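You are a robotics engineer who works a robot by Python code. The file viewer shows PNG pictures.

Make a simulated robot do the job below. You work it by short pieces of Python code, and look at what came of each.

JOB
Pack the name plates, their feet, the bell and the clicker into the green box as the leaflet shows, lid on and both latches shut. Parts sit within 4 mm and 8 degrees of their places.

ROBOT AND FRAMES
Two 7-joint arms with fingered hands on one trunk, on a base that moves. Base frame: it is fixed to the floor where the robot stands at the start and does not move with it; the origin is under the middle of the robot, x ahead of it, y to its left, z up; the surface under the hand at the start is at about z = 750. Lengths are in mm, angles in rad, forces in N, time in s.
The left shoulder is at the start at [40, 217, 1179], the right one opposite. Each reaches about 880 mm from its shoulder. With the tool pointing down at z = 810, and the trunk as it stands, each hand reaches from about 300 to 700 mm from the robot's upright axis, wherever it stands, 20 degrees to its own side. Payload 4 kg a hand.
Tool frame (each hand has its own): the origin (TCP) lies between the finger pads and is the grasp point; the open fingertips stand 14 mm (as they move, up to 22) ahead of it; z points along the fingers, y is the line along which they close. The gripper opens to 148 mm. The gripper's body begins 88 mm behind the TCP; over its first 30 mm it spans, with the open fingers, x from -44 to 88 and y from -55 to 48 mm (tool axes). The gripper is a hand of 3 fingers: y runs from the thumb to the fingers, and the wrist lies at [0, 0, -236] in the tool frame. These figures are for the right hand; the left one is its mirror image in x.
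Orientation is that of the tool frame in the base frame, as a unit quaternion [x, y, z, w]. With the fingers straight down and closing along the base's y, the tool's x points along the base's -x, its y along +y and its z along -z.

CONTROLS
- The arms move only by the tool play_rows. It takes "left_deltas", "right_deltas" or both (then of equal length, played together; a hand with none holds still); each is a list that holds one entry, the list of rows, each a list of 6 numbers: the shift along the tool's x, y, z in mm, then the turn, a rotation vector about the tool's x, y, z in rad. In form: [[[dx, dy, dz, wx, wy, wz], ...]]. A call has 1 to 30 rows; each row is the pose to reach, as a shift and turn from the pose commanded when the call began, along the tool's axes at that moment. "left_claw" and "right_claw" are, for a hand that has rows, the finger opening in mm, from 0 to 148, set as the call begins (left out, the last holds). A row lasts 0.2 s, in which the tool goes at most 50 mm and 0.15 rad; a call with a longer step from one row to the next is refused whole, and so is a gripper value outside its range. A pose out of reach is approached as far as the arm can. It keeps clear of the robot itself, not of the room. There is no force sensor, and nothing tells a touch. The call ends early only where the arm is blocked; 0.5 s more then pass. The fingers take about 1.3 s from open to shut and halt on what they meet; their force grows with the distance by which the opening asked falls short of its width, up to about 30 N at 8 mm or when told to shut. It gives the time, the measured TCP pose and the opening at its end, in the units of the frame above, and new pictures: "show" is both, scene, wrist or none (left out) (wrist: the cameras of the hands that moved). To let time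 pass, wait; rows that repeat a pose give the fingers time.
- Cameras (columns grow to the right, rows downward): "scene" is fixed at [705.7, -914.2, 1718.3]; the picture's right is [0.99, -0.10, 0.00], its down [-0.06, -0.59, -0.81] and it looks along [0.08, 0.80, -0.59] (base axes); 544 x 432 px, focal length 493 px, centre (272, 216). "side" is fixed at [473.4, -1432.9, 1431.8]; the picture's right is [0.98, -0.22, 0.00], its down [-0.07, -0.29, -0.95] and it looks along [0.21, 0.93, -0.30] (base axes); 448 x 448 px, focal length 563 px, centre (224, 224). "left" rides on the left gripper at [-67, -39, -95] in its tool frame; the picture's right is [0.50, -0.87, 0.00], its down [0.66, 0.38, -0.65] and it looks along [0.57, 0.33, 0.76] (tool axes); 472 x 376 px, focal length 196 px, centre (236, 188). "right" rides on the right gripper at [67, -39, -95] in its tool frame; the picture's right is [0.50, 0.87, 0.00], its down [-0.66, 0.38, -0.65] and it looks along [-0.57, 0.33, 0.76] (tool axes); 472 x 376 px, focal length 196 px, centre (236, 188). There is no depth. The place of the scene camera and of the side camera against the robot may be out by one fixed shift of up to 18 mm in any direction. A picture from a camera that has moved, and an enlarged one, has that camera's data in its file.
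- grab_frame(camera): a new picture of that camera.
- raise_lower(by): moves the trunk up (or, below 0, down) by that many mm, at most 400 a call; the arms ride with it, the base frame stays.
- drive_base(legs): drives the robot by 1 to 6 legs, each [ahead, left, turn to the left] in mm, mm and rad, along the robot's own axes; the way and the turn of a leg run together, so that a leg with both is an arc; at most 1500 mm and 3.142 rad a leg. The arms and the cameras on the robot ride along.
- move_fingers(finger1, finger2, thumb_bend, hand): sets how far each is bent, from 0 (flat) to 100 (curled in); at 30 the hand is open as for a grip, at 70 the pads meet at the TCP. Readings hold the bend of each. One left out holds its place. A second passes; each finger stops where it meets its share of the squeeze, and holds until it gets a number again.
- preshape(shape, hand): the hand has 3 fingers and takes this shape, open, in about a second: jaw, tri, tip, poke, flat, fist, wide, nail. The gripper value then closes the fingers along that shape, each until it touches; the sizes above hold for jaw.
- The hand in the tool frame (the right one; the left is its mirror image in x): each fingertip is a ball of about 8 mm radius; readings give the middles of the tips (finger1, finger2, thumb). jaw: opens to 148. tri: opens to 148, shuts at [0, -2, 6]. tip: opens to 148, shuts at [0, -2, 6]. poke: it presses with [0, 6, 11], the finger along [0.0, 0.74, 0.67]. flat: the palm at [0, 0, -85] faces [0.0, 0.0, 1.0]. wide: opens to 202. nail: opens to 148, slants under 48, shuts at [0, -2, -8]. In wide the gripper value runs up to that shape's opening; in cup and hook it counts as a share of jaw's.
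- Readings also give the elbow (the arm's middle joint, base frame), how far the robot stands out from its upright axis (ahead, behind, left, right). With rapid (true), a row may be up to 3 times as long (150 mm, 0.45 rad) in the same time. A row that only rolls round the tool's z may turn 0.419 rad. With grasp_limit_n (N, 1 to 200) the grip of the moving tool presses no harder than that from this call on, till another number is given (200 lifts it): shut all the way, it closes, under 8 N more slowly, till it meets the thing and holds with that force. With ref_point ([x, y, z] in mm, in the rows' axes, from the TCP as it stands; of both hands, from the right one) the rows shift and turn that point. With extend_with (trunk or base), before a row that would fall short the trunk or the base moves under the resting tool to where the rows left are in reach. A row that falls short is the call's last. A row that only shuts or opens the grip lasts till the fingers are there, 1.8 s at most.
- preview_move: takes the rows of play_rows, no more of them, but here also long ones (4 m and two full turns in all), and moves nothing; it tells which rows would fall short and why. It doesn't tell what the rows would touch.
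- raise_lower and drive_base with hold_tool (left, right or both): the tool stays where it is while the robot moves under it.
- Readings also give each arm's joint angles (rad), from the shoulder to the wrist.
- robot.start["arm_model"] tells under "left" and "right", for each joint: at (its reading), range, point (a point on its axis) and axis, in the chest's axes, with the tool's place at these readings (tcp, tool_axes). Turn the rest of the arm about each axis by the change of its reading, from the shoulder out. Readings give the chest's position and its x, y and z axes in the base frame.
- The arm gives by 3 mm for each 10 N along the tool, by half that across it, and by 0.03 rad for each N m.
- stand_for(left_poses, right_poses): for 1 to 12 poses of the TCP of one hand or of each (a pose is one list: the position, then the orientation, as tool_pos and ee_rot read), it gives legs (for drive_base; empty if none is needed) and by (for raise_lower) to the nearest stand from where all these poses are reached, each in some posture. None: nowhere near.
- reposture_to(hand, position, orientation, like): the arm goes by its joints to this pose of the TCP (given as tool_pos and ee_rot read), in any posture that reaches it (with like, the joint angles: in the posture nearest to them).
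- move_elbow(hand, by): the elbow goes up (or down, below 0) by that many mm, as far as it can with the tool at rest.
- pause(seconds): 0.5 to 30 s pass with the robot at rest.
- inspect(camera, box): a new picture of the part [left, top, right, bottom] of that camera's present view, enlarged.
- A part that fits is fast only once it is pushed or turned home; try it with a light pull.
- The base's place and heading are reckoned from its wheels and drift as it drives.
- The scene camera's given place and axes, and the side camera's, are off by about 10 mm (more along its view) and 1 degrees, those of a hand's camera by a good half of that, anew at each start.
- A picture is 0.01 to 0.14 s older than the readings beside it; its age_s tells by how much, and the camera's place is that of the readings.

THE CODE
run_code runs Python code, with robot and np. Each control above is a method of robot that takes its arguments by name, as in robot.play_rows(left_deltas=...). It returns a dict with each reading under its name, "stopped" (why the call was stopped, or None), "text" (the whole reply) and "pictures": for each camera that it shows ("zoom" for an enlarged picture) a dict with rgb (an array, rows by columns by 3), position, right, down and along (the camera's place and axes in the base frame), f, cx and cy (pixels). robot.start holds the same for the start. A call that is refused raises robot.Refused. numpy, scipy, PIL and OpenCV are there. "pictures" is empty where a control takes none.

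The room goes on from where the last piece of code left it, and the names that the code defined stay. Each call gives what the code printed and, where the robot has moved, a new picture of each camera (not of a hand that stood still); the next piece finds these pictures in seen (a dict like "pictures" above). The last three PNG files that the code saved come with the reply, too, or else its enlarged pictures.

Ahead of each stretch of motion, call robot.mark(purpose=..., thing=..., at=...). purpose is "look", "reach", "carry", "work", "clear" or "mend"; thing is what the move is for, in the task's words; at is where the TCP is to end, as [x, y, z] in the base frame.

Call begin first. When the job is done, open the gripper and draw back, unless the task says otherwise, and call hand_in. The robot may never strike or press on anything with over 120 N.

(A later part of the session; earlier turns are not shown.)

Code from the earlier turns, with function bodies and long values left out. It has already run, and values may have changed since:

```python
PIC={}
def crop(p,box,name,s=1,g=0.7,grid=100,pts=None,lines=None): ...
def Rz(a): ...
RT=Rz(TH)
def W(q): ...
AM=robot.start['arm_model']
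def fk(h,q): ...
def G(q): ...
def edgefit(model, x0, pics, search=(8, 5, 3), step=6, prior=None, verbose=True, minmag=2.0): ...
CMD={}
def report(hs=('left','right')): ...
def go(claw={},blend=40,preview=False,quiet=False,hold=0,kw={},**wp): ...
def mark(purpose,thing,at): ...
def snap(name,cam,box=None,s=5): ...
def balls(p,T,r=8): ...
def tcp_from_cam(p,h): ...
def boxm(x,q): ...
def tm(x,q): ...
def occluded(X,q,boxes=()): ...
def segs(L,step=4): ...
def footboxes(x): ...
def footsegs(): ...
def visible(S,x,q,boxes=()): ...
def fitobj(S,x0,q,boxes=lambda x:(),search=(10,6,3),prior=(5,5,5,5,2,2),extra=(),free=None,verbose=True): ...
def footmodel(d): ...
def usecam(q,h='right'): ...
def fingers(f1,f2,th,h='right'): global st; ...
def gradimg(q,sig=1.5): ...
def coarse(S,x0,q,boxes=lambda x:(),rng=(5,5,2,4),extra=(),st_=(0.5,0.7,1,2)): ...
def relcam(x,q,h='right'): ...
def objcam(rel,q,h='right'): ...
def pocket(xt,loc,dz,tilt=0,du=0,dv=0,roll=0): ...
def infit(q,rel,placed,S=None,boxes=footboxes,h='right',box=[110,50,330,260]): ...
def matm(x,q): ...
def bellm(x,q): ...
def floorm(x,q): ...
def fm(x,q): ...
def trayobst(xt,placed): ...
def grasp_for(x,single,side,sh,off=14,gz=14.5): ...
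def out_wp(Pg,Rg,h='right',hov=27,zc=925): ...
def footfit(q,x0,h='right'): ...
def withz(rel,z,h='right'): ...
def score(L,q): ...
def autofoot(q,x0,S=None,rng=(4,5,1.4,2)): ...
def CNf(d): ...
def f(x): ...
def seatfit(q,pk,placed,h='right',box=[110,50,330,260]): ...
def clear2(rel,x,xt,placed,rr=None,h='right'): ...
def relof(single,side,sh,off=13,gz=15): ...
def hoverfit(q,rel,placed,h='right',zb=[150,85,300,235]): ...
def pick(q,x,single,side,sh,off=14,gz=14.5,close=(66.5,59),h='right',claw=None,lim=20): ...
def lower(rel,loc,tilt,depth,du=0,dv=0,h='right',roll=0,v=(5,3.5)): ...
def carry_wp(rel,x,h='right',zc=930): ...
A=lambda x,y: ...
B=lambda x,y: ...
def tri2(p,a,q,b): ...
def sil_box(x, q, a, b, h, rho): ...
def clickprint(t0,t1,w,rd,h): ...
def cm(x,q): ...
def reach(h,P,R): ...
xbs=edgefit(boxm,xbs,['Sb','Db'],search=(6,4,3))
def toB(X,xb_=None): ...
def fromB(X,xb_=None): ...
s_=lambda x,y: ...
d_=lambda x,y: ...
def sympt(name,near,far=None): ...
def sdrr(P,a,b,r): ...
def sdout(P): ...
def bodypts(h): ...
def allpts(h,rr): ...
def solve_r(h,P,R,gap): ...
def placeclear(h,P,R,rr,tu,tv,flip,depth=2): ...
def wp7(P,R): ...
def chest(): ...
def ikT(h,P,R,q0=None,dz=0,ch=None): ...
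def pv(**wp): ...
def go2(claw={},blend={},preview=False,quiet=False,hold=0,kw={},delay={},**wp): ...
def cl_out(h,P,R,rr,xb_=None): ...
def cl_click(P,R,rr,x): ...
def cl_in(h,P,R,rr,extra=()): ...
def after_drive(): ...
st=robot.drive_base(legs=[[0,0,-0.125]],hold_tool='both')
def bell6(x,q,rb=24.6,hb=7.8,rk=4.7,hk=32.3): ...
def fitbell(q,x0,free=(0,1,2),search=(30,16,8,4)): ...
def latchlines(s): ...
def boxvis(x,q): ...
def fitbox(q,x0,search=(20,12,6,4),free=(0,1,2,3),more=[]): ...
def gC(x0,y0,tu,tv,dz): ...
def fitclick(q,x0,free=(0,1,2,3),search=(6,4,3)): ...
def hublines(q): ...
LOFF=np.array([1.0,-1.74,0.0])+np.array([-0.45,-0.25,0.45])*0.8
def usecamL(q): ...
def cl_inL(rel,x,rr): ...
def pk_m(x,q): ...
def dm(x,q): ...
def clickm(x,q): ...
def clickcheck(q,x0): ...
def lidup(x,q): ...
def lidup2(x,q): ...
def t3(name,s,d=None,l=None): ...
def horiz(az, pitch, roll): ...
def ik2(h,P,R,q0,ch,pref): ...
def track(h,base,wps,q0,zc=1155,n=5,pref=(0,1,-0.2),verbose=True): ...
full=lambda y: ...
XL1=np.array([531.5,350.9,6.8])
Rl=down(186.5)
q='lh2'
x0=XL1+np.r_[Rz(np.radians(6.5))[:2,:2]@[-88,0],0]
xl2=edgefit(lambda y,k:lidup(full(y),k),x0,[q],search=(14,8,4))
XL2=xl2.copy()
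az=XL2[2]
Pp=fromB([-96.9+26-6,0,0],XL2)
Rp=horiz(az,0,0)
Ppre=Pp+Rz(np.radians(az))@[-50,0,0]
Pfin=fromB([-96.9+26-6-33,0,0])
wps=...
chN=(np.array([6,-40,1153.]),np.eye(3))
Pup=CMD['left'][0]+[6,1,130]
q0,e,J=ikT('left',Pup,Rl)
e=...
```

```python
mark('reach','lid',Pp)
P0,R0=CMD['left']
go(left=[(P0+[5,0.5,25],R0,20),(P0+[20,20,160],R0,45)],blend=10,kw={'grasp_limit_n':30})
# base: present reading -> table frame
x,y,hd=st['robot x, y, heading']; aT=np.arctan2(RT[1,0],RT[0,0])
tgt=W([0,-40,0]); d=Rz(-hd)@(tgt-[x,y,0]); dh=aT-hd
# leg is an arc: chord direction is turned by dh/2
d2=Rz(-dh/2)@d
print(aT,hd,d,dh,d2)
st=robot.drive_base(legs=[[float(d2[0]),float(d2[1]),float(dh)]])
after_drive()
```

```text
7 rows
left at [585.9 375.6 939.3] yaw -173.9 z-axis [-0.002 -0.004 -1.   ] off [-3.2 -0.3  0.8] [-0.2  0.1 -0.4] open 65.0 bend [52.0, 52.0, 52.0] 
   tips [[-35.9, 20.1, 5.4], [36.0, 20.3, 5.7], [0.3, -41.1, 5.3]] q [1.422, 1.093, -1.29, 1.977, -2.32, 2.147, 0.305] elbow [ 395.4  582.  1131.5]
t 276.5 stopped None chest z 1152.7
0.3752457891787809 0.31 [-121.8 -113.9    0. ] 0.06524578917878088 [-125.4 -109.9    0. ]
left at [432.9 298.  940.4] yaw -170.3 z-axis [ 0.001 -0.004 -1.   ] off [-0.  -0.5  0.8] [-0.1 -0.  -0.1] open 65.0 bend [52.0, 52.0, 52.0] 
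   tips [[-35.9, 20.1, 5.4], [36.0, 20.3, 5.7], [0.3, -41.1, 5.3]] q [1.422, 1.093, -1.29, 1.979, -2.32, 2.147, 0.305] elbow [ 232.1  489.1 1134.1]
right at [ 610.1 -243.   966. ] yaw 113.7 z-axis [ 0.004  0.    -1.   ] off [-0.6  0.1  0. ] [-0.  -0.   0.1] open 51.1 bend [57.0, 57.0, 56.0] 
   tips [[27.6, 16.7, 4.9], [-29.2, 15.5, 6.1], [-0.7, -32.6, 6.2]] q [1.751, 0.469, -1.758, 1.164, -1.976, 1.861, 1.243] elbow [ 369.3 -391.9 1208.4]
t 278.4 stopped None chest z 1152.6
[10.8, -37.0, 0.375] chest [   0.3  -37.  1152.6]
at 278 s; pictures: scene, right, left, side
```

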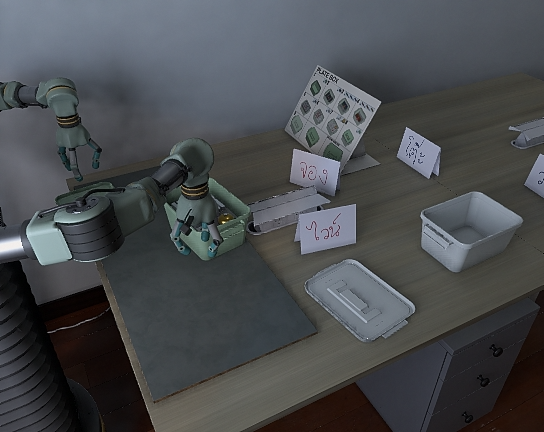

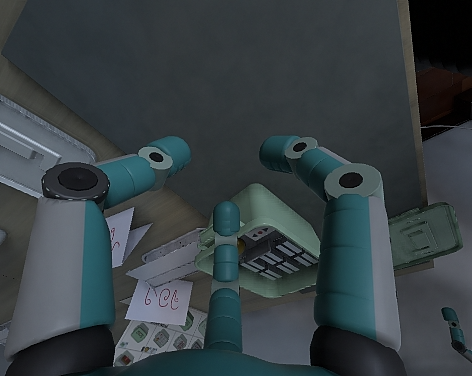

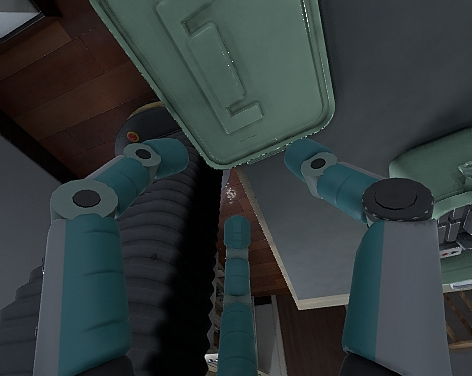

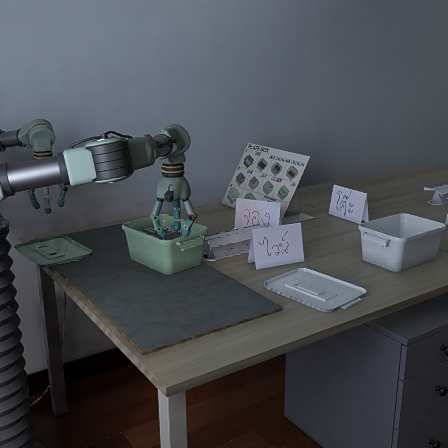

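```python
q='lh3'; snap(q,'left',[80,0,472,320],4)
xl3=edgefit(lambda y,k:lidup(full(y),k),XL2,[q],search=(24,14,8,4)); print(XL2,xl3)
TE=[(np.array([[392,v,753] for v in range(-400,601,50)]),(0,255,0)),(np.array([[407,v,762] for v in range(-400,501,50)]),(255,255,0))]
crop(G(q),[0,0,1568,1280],'a.png',0.8,0.6,lines=lidup(full(xl3),q)+[(l[:14],c) for l,c in TE])
snap('sd3','side',[0,200,140,330],6)
xs3=edgefit(lambda y,k:lidup(full(y),k),XL2,['sd3'],search=(10,6,4))
crop(G('sd3'),[0,0,840,780],'b.png',1.3,0.5,lines=lidup(full(xs3),'sd3')+TE)
snap('rb3','right',[180,160,472,330],5)
xbR=fitbox('rb3',[*xbs,883.7],free=(0,1,2)); print(xbs,xbR)
xlR=edgefit(lambda y,k:lidup(full(y),k),XL2,['rb3'],search=(20,10,6,4))
crop(G('rb3'),[0,0,1460,850],'c.png',0.9,0.6,lines=list(boxm(xbR,'rb3'))+lidup(full(xlR),'rb3'))
```

```text
[766.1, 163.4, 883.1]]), array([[766.1, 163.4, 883.1],
       [761.1, 162.5, 883.1]]), array([[761.1, 162.5, 883.1],
       [756.1, 161.7, 883.1]]), array([[756.1, 161.7, 883.1],
       [751.1, 160.8, 883.1]]), array([[751.1, 160.8, 883.1],
       [746.1, 160. , 883.1]]), array([[746.1, 160. , 883.1],
       [741.1, 159.1, 883.1]]), array([[741.1, 159.1, 883.1],
       [736.1, 158.3, 883.1]]), array([[736.1, 158.3, 883.1],
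       [731.1, 157.4, 883.1]]), array([[731.1, 157.4, 883.1],
       [726.1, 156.6, 883.1]]), array([[726.1, 156.6, 883.1],
       [721.1, 155.8, 883.1]]), array([[721.1, 155.8, 883.1],
       [716.1, 154.9, 883.1]]), array([[716.1, 154.9, 883.1],
       [711.1, 154.1, 883.1]]), array([[711.1, 154.1, 883.1],
       [706.2, 153.2, 883.1]]), array([[706.2, 153.2, 883.1],
       [701.2, 152.4, 883.1]]), array([[701.2, 152.4, 883.1],
       [696.2, 151.5, 883.1]]), array([[696.2, 151.5, 883.1],
       [691.2, 150.7, 883.1]]), array([[816.6, -74.2, 883.1],
       [820.3, -70.7, 883.1]]), array([[820.3, -70.7, 883.1],
       [824. , -67.2, 883.1]]), array([[824. , -67.2, 883.1],
       [826.1, -62.5, 883.1]]), array([[826.1, -62.5, 883.1],
       [828.1, -57.9, 883.1]]), array([[828.1, -57.9, 883.1],
       [828.3, -52.8, 883.1]]), array([[828.3, -52.8, 883.1],
       [828.4, -47.7, 883.1]]), array([[828.4, -47.7, 883.1],
       [827.6, -42.7, 883.1]]), array([[827.6, -42.7, 883.1],
       [826.7, -37.7, 883.1]]), array([[826.7, -37.7, 883.1],
       [825.9, -32.7, 883.1]]), array([[808.1,  72.1, 883.1],
       [807.2,  77.1, 883.1]]), array([[807.2,  77.1, 883.1],
       [806.4,  82.1, 883.1]]), array([[806.4,  82.1, 883.1],
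       [805.5,  87.1, 883.1]]), array([[805.5,  87.1, 883.1],
       [804.7,  92.1, 883.1]]), array([[804.7,  92.1, 883.1],
       [803.8,  97.1, 883.1]]), array([[803.8,  97.1, 883.1],
       [803. , 102.1, 883.1]]), array([[803. , 102.1, 883.1],
       [802.1, 107.1, 883.1]]), array([[802.1, 107.1, 883.1],
       [801.3, 112.1, 883.1]]), array([[801.3, 112.1, 883.1],
       [800.4, 117.1, 883.1]]), array([[800.4, 117.1, 883.1],
       [799.6, 122.1, 883.1]]), array([[799.6, 122.1, 883.1],
       [798.7, 127.1, 883.1]]), array([[798.7, 127.1, 883.1],
       [797.9, 132.1, 883.1]]), array([[797.9, 132.1, 883.1],
       [797. , 137. , 883.1]]), array([[797. , 137. , 883.1],
       [796.2, 142. , 883.1]]), array([[635.2,  24.7, 883.1],
       [636.1,  19.8, 883.1]]), array([[636.1,  19.8, 883.1],
       [636.9,  14.9, 883.1]]), array([[636.9,  14.9, 883.1],
       [637.7,  10. , 883.1]]), array([[637.7,  10. , 883.1],
       [638.6,   5.1, 883.1]]), array([[638.6,   5.1, 883.1],
       [639.4,   0.2, 883.1]]), array([[639.4,   0.2, 883.1],
       [640.2,  -4.7, 883.1]]), array([[640.2,  -4.7, 883.1],
       [641.1,  -9.6, 883.1]]), array([[641.1,  -9.6, 883.1],
       [641.9, -14.5, 883.1]]), array([[641.9, -14.5, 883.1],
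       [642.7, -19.4, 883.1]]), array([[642.7, -19.4, 883.1],
       [643.6, -24.3, 883.1]]), array([[643.6, -24.3, 883.1],
       [644.4, -29.2, 883.1]]), array([[644.4, -29.2, 883.1],
       [645.2, -34.1, 883.1]]), array([[645.2, -34.1, 883.1],
       [646.1, -39. , 883.1]]), array([[646.1, -39. , 883.1],
       [646.9, -43.9, 883.1]]), array([[646.9, -43.9, 883.1],
       [647.7, -48.8, 883.1]]), array([[647.7, -48.8, 883.1],
       [648.6, -53.7, 883.1]]), array([[648.6, -53.7, 883.1],
       [649.4, -58.6, 883.1]]), array([[649.4, -58.6, 883.1],
       [650.2, -63.5, 883.1]]), array([[650.2, -63.5, 883.1],
       [651. , -68.4, 883.1]]), array([[651. , -68.4, 883.1],
       [651.9, -73.3, 883.1]]), array([[651.9, -73.3, 883.1],
       [652.7, -78.1, 883.1]]), array([[652.7, -78.1, 883.1],
       [654.1, -81.8, 883.1]]), array([[654.1, -81.8, 883.1],
       [655.5, -85.4, 883.1]]), array([[655.5, -85.4, 883.1],
       [658.1, -88.2, 883.1]]), array([[658.1, -88.2, 883.1],
       [660.8, -91. , 883.1]]), array([[660.8, -91. , 883.1],
       [664.3, -92.6, 883.1]]), array([[664.3, -92.6, 883.1],
       [667.9, -94.2, 883.1]]), array([[667.9, -94.2, 883.1],
       [671.8, -94.3, 883.1]]), array([[671.8, -94.3, 883.1],
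       [675.6, -94.4, 883.1]]), array([[675.6, -94.4, 883.1],
       [680.5, -93.6, 883.1]]), array([[680.5, -93.6, 883.1],
       [685.3, -92.8, 883.1]]), array([[685.3, -92.8, 883.1],
       [690.2, -91.9, 883.1]]), array([[690.2, -91.9, 883.1],
       [695.1, -91.1, 883.1]]), array([[695.1, -91.1, 883.1],
       [699.9, -90.3, 883.1]]), array([[782.4, -76.3, 883.1],
       [787.3, -75.5, 883.1]]), array([[787.3, -75.5, 883.1],
       [792.2, -74.6, 883.1]]), array([[792.2, -74.6, 883.1],
       [797. , -73.8, 883.1]]), array([[797. , -73.8, 883.1],
       [801.9, -73. , 883.1]]), array([[801.9, -73. , 883.1],
       [806.7, -72.2, 883.1]]), array([[806.7, -72.2, 883.1],
       [810.3, -70.8, 883.1]]), array([[810.3, -70.8, 883.1],
       [814. , -69.4, 883.1]]), array([[630. ,  18.7, 872. ],
       [630.8,  13.8, 872. ]]), array([[630.8,  13.8, 872. ],
       [631.6,   8.9, 872. ]]), array([[631.6,   8.9, 872. ],
       [632.5,   4. , 872. ]]), array([[632.5,   4. , 872. ],
       [633.3,  -0.9, 872. ]]), array([[633.3,  -0.9, 872. ],
       [634.1,  -5.8, 872. ]]), array([[634.1,  -5.8, 872. ],
       [634.9, -10.7, 872. ]]), array([[634.9, -10.7, 872. ],
       [635.8, -15.5, 872. ]]), array([[635.8, -15.5, 872. ],
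       [636.6, -20.4, 872. ]]), array([[636.6, -20.4, 872. ],
       [637.4, -25.3, 872. ]]), array([[637.4, -25.3, 872. ],
       [638.3, -30.2, 872. ]]), array([[638.3, -30.2, 872. ],
       [639.1, -35.1, 872. ]]), array([[639.1, -35.1, 872. ],
       [639.9, -40. , 872. ]]), array([[639.9, -40. , 872. ],
       [640.8, -44.9, 872. ]]), array([[640.8, -44.9, 872. ],
       [641.6, -49.8, 872. ]]), array([[641.6, -49.8, 872. ],
       [642.4, -54.7, 872. ]]), array([[642.4, -54.7, 872. ],
       [643.3, -59.6, 872. ]]), array([[643.3, -59.6, 872. ],
       [644.1, -64.5, 872. ]]), array([[644.1, -64.5, 872. ],
       [644.9, -69.4, 872. ]]), array([[644.9, -69.4, 872. ],
       [645.8, -74.3, 872. ]]), array([[645.8, -74.3, 872. ],
       [646.6, -79.2, 872. ]]), array([[646.6, -79.2, 872. ],
       [648.4, -83.9, 872. ]]), array([[648.4, -83.9, 872. ],
       [650.2, -88.7, 872. ]]), array([[650.2, -88.7, 872. ],
       [653.7, -92.4, 872. ]]), array([[653.7, -92.4, 872. ],
       [657.2, -96.1, 872. ]]), array([[657.2, -96.1, 872. ],
       [661.9, -98.2, 872. ]]), array([[ 661.9,  -98.2,  872. ],
       [ 666.5, -100.3,  872. ]]), array([[ 666.5, -100.3,  872. ],
       [ 671.6, -100.4,  872. ]]), array([[ 671.6, -100.4,  872. ],
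       [ 676.7, -100.5,  872. ]]), array([[ 676.7, -100.5,  872. ],
       [ 681.5,  -99.7,  872. ]]), array([[681.5, -99.7, 872. ],
       [686.4, -98.9, 872. ]]), array([[686.4, -98.9, 872. ],
       [691.2, -98.1, 872. ]]), array([[691.2, -98.1, 872. ],
       [696.1, -97.2, 872. ]]), array([[773.8, -84. , 872. ],
       [778.6, -83.2, 872. ]]), array([[778.6, -83.2, 872. ],
       [783.5, -82.4, 872. ]]), array([[783.5, -82.4, 872. ],
       [788.3, -81.6, 872. ]]), array([[788.3, -81.6, 872. ],
       [793.2, -80.7, 872. ]]), array([[793.2, -80.7, 872. ],
       [798. , -79.9, 872. ]]), array([[798. , -79.9, 872. ],
       [802.9, -79.1, 872. ]]), array([[802.9, -79.1, 872. ],
       [807.8, -78.3, 872. ]]), array([[807.8, -78.3, 872. ],
       [812.5, -76.5, 872. ]]), array([[812.5, -76.5, 872. ],
       [817.3, -74.6, 872. ]])])
fit [442.97 337.79   6.68] [('rb3', 193, 269, 0.8)]
Traceback (most recent call last):
  File "code192", line 11, in <module>
    crop(G('rb3'),[0,0,1460,850],'c.png',0.9,0.6,lines=list(boxm(xbR,'rb3'))+lidup(full(xlR),'rb3'))
                                                            ~~~~^^^^^^^^^^^
  File "code40", line 2, in boxm
    def boxm(x,q): return boxmodel(np.r_[x[0],x[1],883.7,x[2],xb[4:]],q)
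                                                         ~^^^
IndexError: tuple index out of range
at 278 s; pictures: a.png, b.png
```

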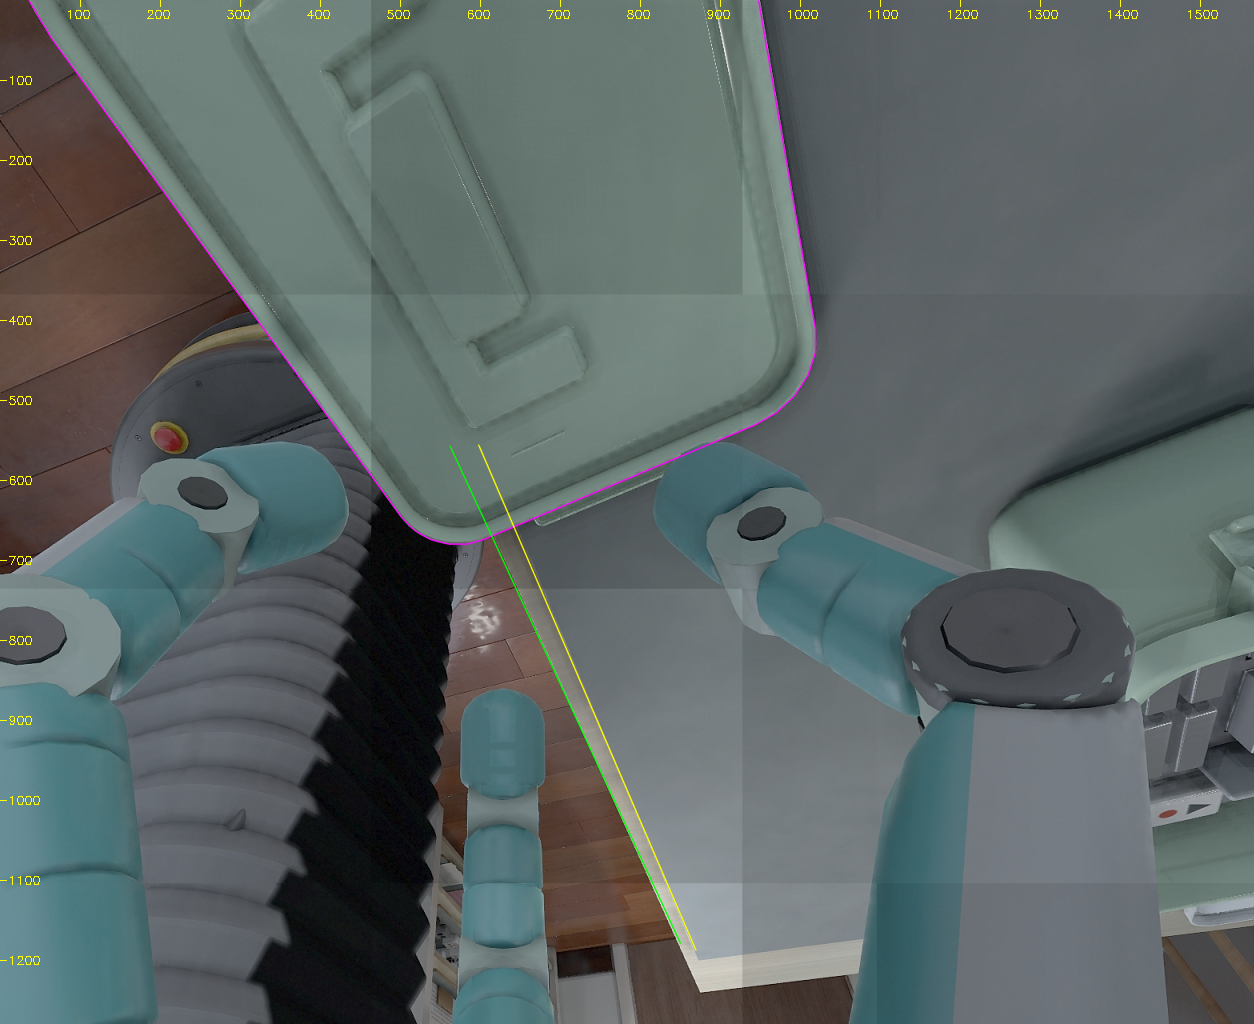

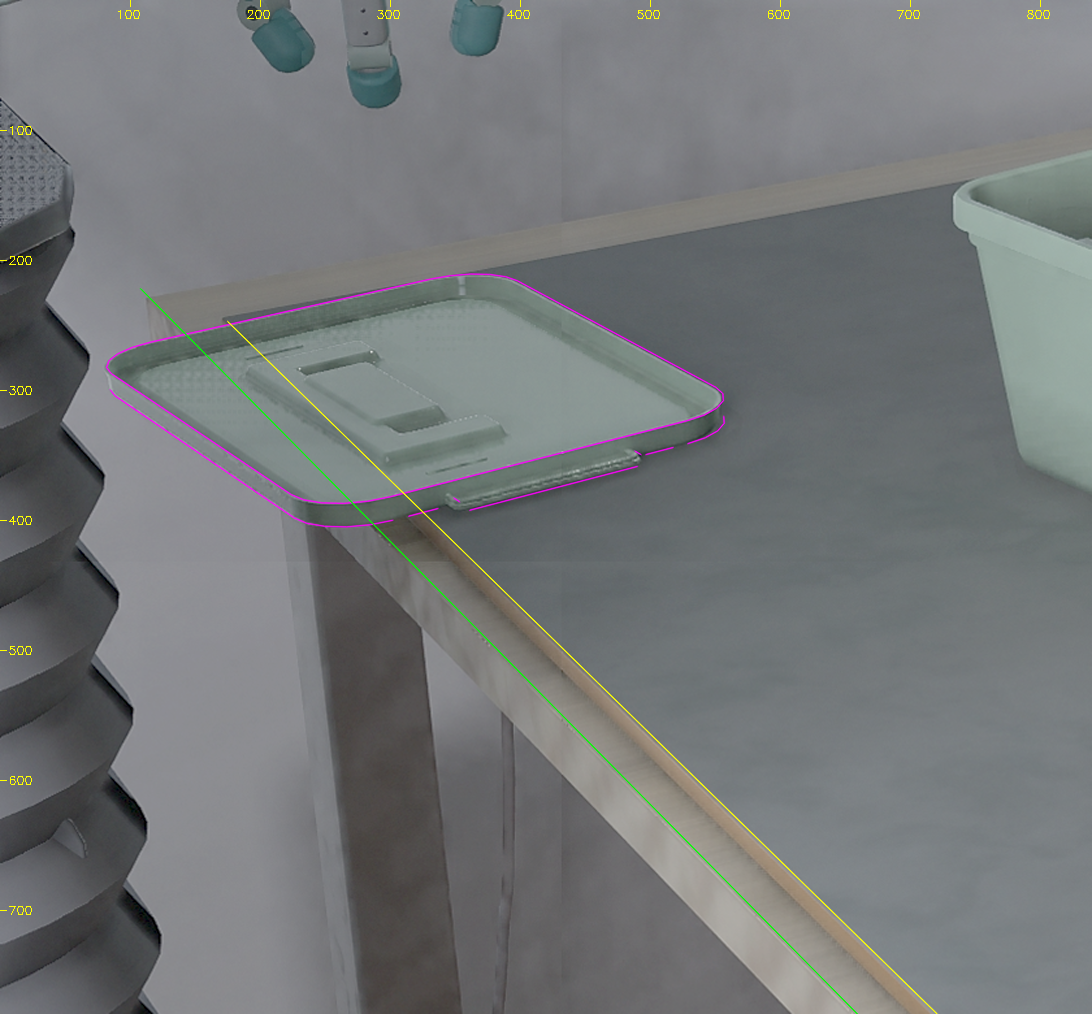

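```python
print(xl3,xs3,xlR,xbR[0],xbs)
chN=chest()
Pend=np.array([305,322,885.])
q0=np.array(st['left_joint angles'])
q1,e,J=ik2('left',Pend,Rp,np.array([0.1,1.1,-1.3,1.9,-0.8,-1.6,-0.4]),chN,(0,1,-0.2)); print(Pend,q1,e)
Pn,Rd=allpts('left',[41,41,41])
for t in np.linspace(0,1,11):
    p,r,J=fk('left',q0*(1-t)+q1*t); p=chN[1]@p+chN[0]; X=Pn@r.T+p
    print('  %.1f'%t,p.round(),r[:,2].round(2),'low %.0f'%(X[:,2]-Rd).min(),'col %.0f'%(np.hypot(X[:,0],X[:,1]+40)-Rd).min())
```

```text
[444.8 340.2   6.7] [444.4 339.7   7. ] [443.  337.8   6.7] [721.6  31.8   9.6 883.7] [722.2  36.2   9.9]
[305. 322. 885.] [ 0.   1.3 -1.4  2.4 -0.8 -1.9 -0.5] 3.531434549442597e-05
  0.0 [428. 297. 943.] [ 0. -0. -1.] low 928 col 485
  0.1 [433. 257. 890.] [ 0.1 -0.2 -1. ] low 868 col 460
  0.2 [425. 204. 853.] [ 0.1 -0.4 -0.9] low 823 col 426
  0.3 [411. 153. 838.] [ 0.2 -0.6 -0.8] low 800 col 390
  0.4 [398. 115. 842.] [ 0.3 -0.8 -0.6] low 798 col 360
  0.5 [392. 100. 857.] [ 0.4 -0.8 -0.4] low 806 col 344
  0.6 [391. 111. 872.] [ 0.6 -0.8 -0.2] low 818 col 341
  0.7 [389. 148. 880.] [ 0.8 -0.6 -0.1] low 822 col 347
  0.8 [377. 202. 880.] [ 0.9 -0.4 -0. ] low 823 col 345
  0.9 [348. 264. 879.] [ 1.  -0.1 -0. ] low 828 col 348
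  1.0 [305. 322. 885.] [1.  0.1 0. ] low 836 col 351
at 278 s; pictures: none, as the robot has not moved
```

```python
XL2=np.array([444.6,340.0,6.7]); az=6.7; Rp=horiz(az,0,0)
w=wp7(Pend,Rp)
try:
    st=robot.reposture_to(hand='left',position=[float(x) for x in w[:3]],orientation=[float(x) for x in w[3:]],like=[float(x) for x in q1])
    CMD['left']=(Pend.copy(),Rp.copy()); report(('left',)); print(st['text'][:300])
except robot.Refused as e: print('refused',e)
```

```text
left at [304.8 320.6 885.5] yaw -168.9 z-axis [ 0.993  0.119 -0.003] off [-0.2 -1.4  0.5] [-0.   0.2  0.1] open 65.1 bend [52.0, 52.0, 52.0] 
   tips [[-35.9, 20.1, 5.4], [36.0, 20.3, 5.7], [0.3, -41.1, 5.3]] q [-0.059, 1.326, -1.374, 2.433, -0.799, -1.92, -0.49] elbow [  39.2  529.9 1035.7]
t 284.5 stopped None chest z 1152.6
t: 284.5
left_tool_pos: [166.1, 410.0, 885.5]
left_ee_rot: [0.608, -0.363, 0.362, -0.606]
left_opening: 65.1
left_shape: jaw
left_bend: [52.0, 52.0, 52.0]
left_fingertips: [[-35.9, 20.1, 5.4], [36.0, 20.3, 5.7], [0.3, -41.1, 5.3]]
left_joint angles: [-0.059, 1.326, -1.374, 2.433, -0.799, -1.92, -0.4
at 285 s; pictures: scene, left, side
```

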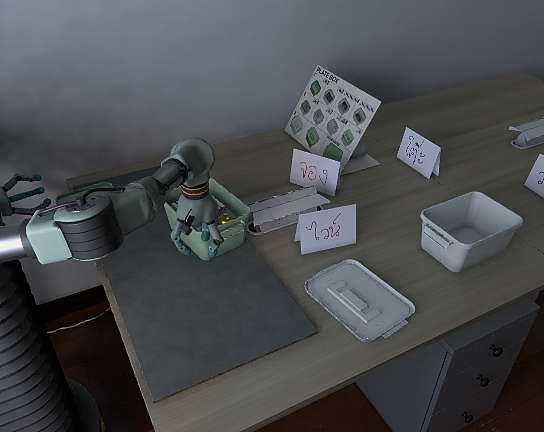

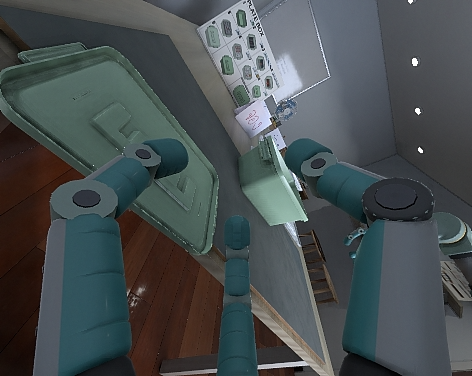

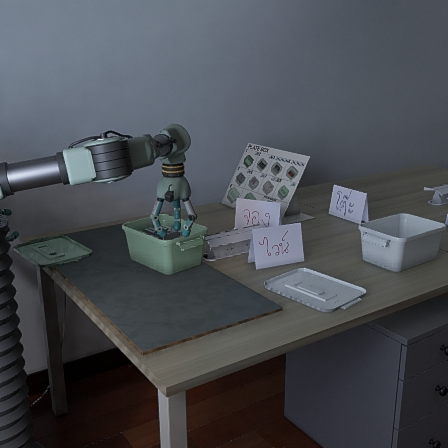

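```python
q='lh4'; snap(q,'left',[0,30,330,270],5)
fullz=lambda y:np.r_[y,96.9,127.3,29.6,11.1,41,9.7,4.5]
xl4=edgefit(lambda y,k:lidup(fullz(y),k),np.r_[XL2,762],[q],search=(24,14,8,4)); print(XL2,xl4)
crop(G(q),[0,0,1200,1200],'a.png',0.9,0.6,lines=lidup(fullz(xl4),q))
xbL,Lb=fitbox(q,[*xbs,883.7],free=(0,1,2))
snap('lb4','left',[230,125,315,235],6)
crop(G('lb4'),[0,0,510,660],'b.png',1.8,0.6,lines=[fromB(l,xbL) for l in latchlines(1)])
crop(G(q),[50,30,500,220],'c.png',3,0.6)
```

```text
fit [443.1  337.98   6.63 763.51] [('lh4', 378, 451, 0.57)]
[444.6 340.    6.7] [443.1 338.    6.6 763.5]
fit [722.98  33.14   9.77] [('lh4', 191, 193, 0.58)]
at 285 s; pictures: a.png, b.png, c.png
```

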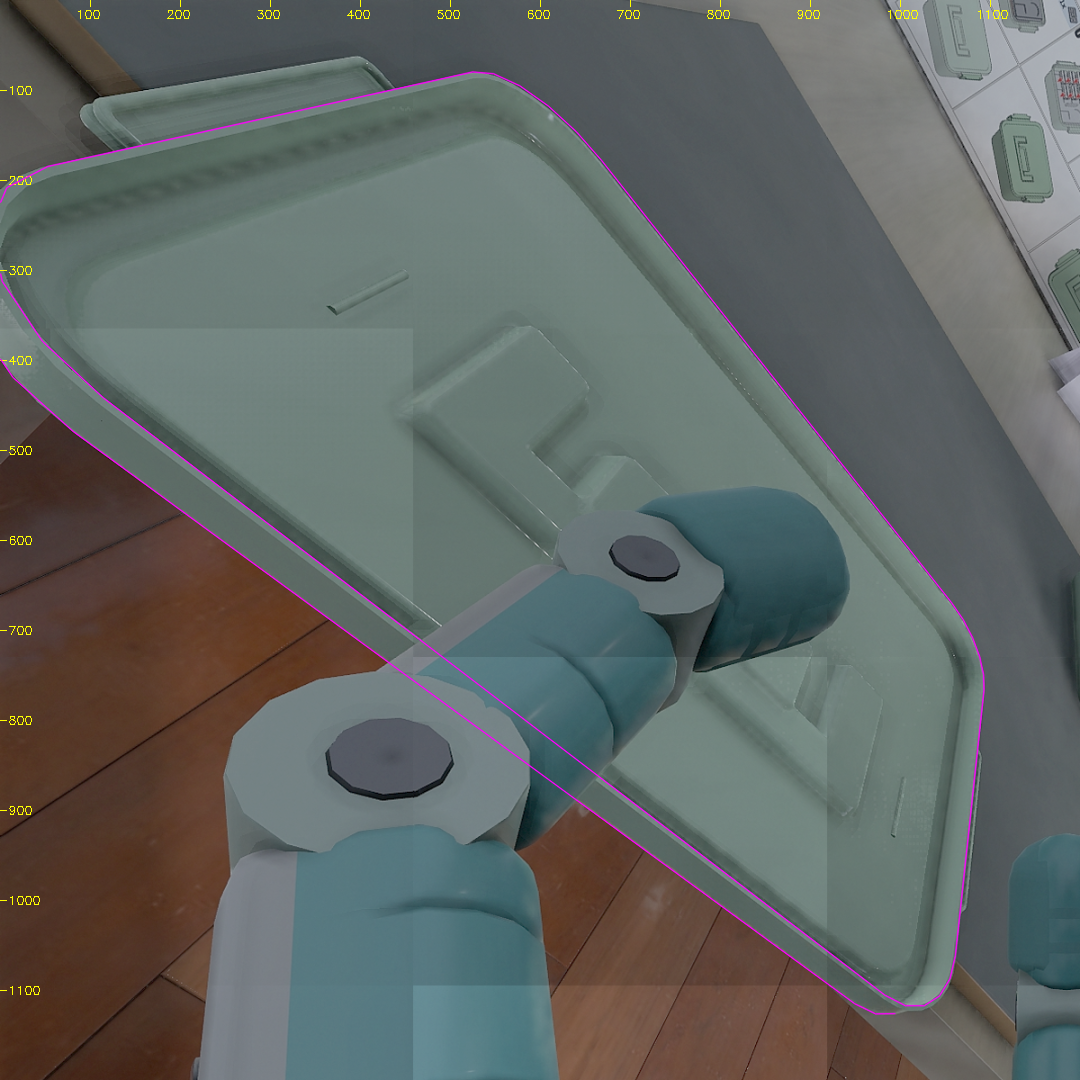

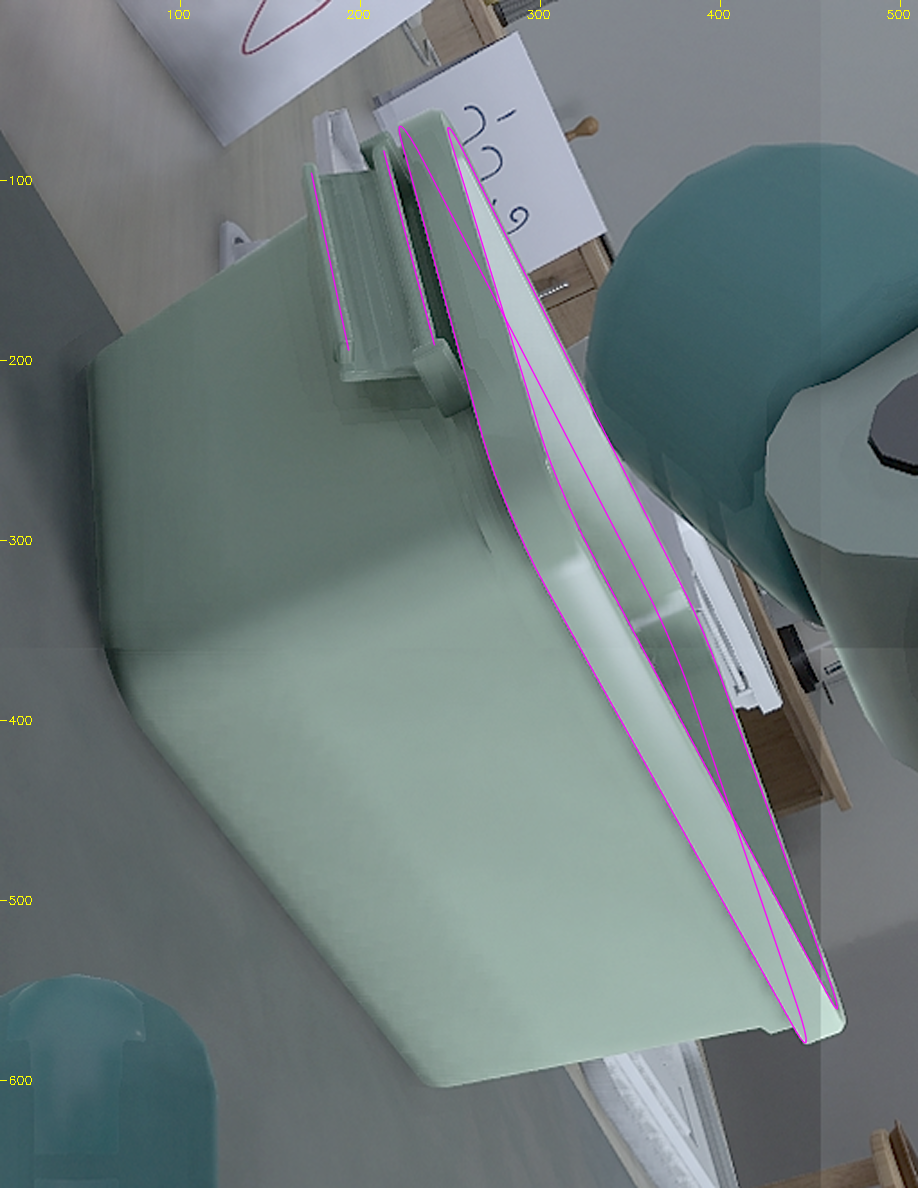

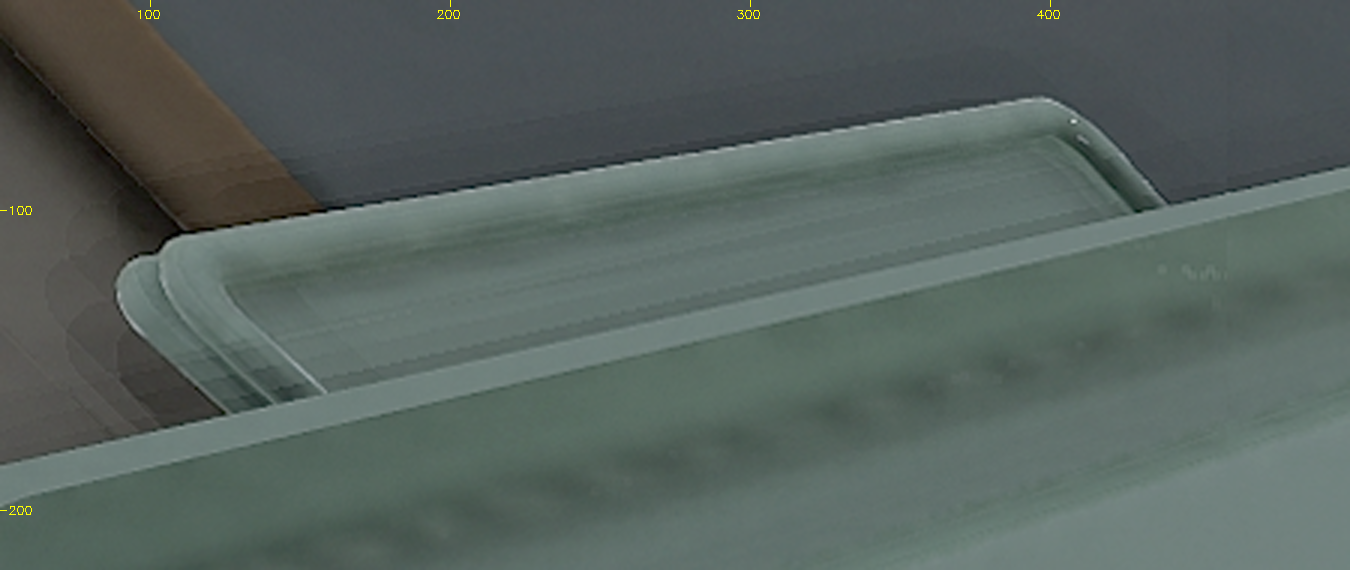

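```python
usecamL('lh4'); XL4=xl4[:3].copy(); Rp=horiz(XL4[2],0,0)
Pp=fromB([-75.5,0,768.],XL4); Ppre=fromB([-122,0,769.],XL4)
print(CMD['left'][0],Ppre,Pp)
mark('reach','lid',Pp)
go(left=[(Ppre,Rp,32),(Pp,Rp,12)],blend=14)
```

```text
[305.3 320.2 887.1] [321.9 323.9 769. ] [368.1 329.3 768. ]
9 rows
left at [367.3 330.8 767.4] yaw 51.7 z-axis [0.993 0.119 0.004] off [-0.8  1.5 -0.6] [ 0.3 -0.2  0.2] open 65.1 bend [52.0, 52.0, 52.0] 
   tips [[-35.9, 20.1, 5.4], [36.0, 20.3, 5.7], [0.3, -41.1, 5.3]] q [0.079, 1.094, -1.36, 1.953, -0.836, -1.709, -0.379] elbow [ 60.2 489.6 962.2]
t 286.8 stopped None chest z 1152.2
at 287 s; pictures: scene, left, side
```

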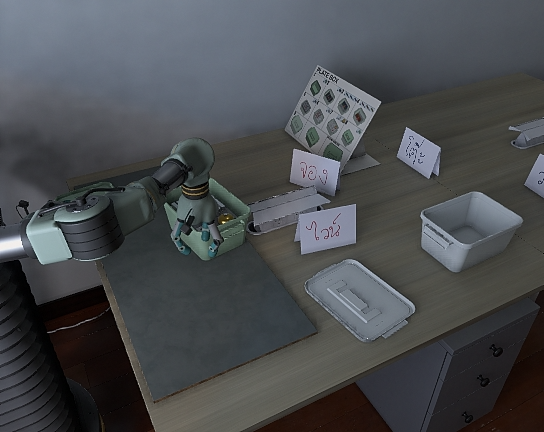

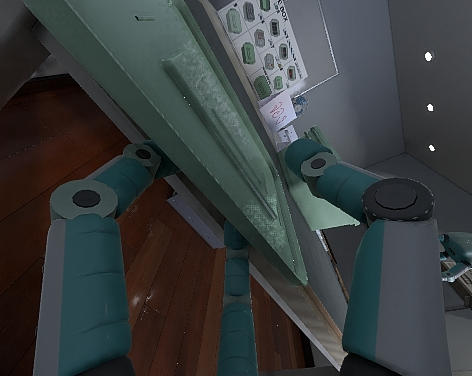

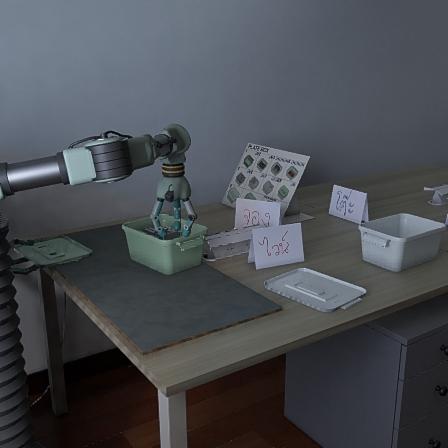

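```python
q='lh5'; snap(q,'left',[20,0,330,300],4)
xl5=edgefit(lambda y,k:lidup(fullz(y),k),xl4,[q],search=(14,8,4),prior=(3,3,1,3)); print(xl4,xl5)
P,R=tcp_from_cam(PIC[q],'left'); T=P+R@LOFF+np.array(st['left_fingertips'])@R.T; print(toB(T,xl5)-[0,0,xl5[3]])
crop(G(q),[0,0,1240,1200],'a.png',0.85,0.6,lines=lidup(fullz(xl5),q)+balls(G(q),T))
snap('sd5','side',[0,210,100,300],6)
crop(G('sd5'),[0,0,600,540],'b.png',1.8,0.5)
```

```text
fit [444.12 336.07   6.91 762.77] [('lh5', 299, 551, 0.33)]
[443.1 338.    6.6 763.5] [444.1 336.1   6.9 762.8]
[[-70.1  39.2 -14. ]
 [-69.9 -32.7 -14.4]
 [-70.4   2.9  47.1]]
at 287 s; pictures: a.png, b.png
```

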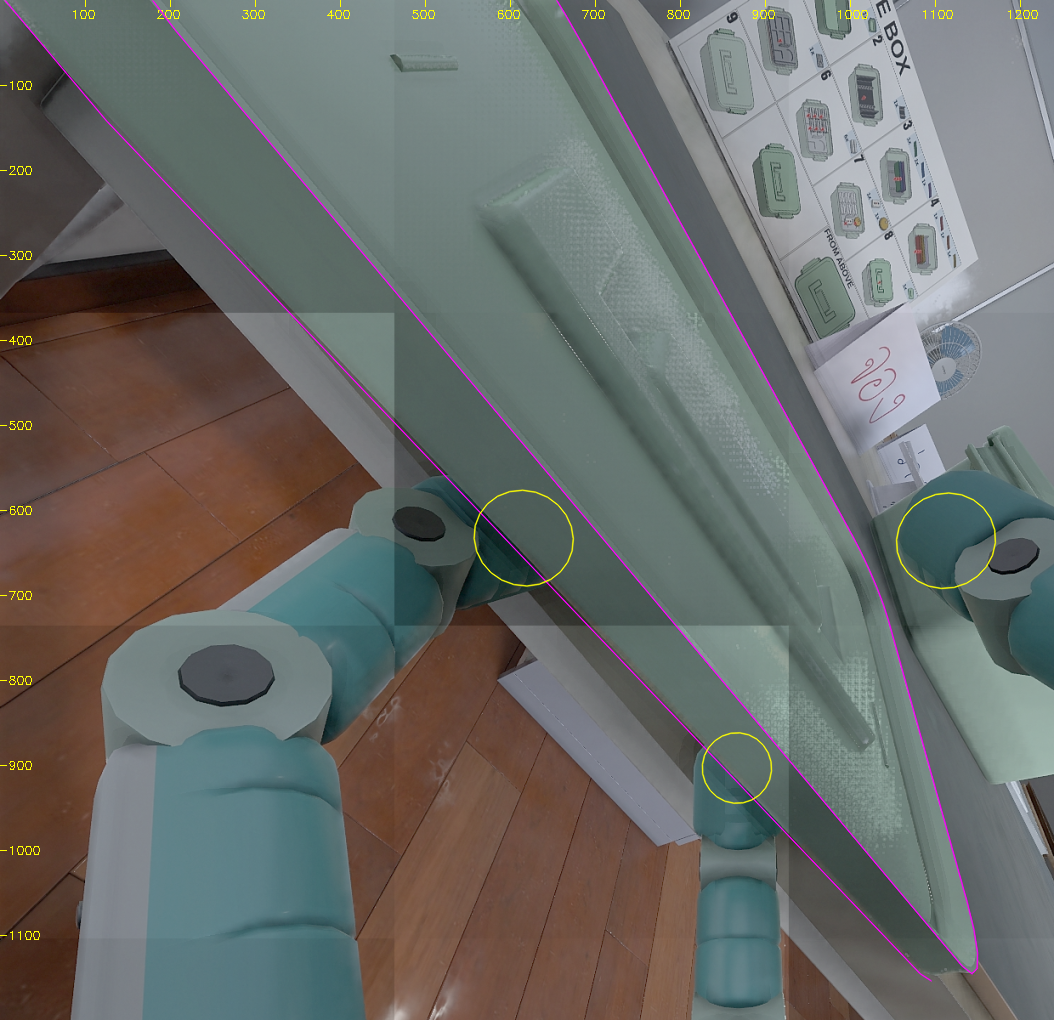

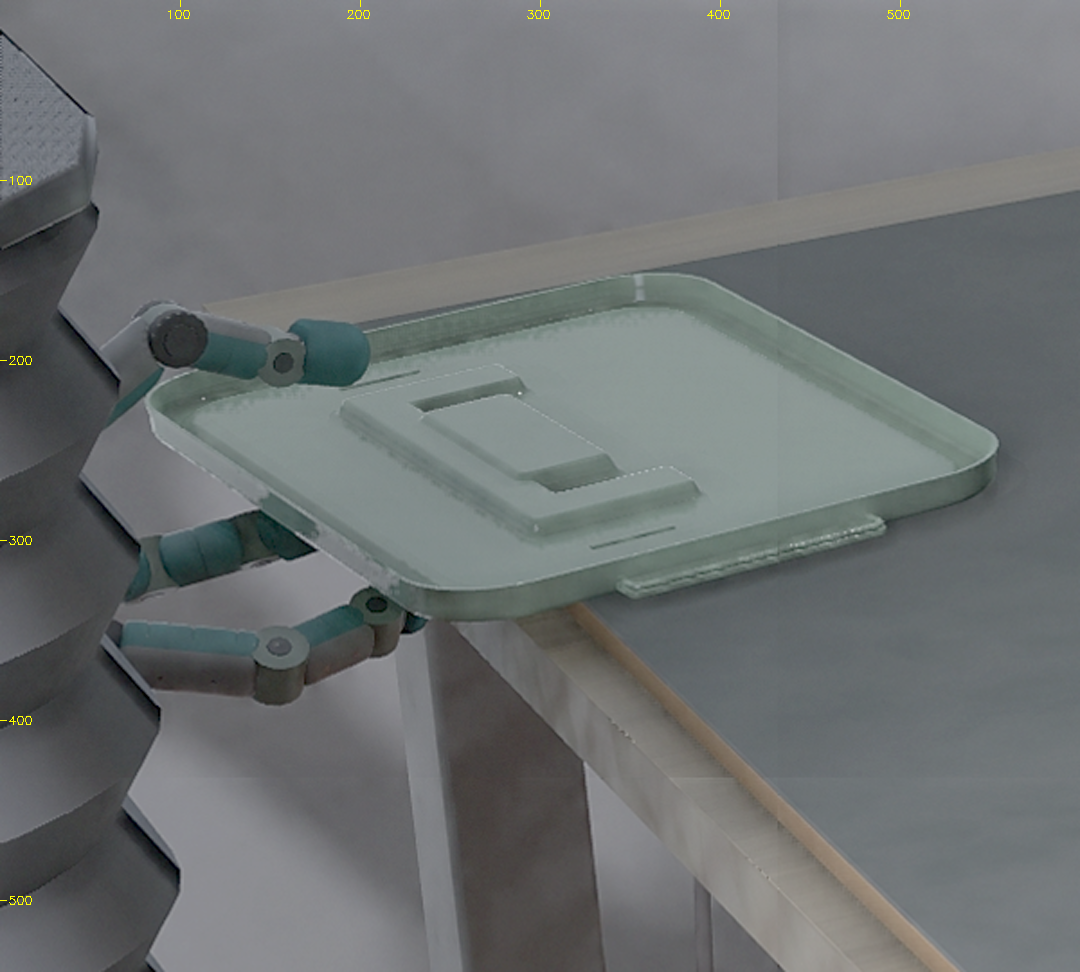

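```python
fingers(62,62,79,h='left')
report(('left',))
q='lh6'; snap(q,'left',[20,0,330,300],4)
snap('sd6','side',[0,210,100,300],6)
crop(G('sd6'),[0,0,600,540],'b.png',1.8,0.5)
crop(G(q),[0,0,1240,1200],'a.png',0.85,0.6,lines=lidup(fullz(xl5),'lh5'))
```

```text
bend [60.0, 60.0, 82.0] r [26.1 25.9  4.1] z [7.7, 7.3, 1.8] open 9.9 t 288.2
left at [366.3 330.9 768.7] yaw 23.5 z-axis [0.993 0.115 0.006] off [-1.8  1.6  0.7] [ 0.1 -0.3 -0. ] open 9.9 bend [60.0, 60.0, 82.0] 
   tips [[-20.1, 16.6, 7.7], [20.4, 15.9, 7.3], [0.1, 4.1, 1.8]] q [0.079, 1.096, -1.36, 1.955, -0.84, -1.709, -0.375] elbow [ 60.9 488.3 961.9]
t 288.2 stopped None chest z 1152.2
at 288 s; pictures: scene, left, side, b.png, a.png
```

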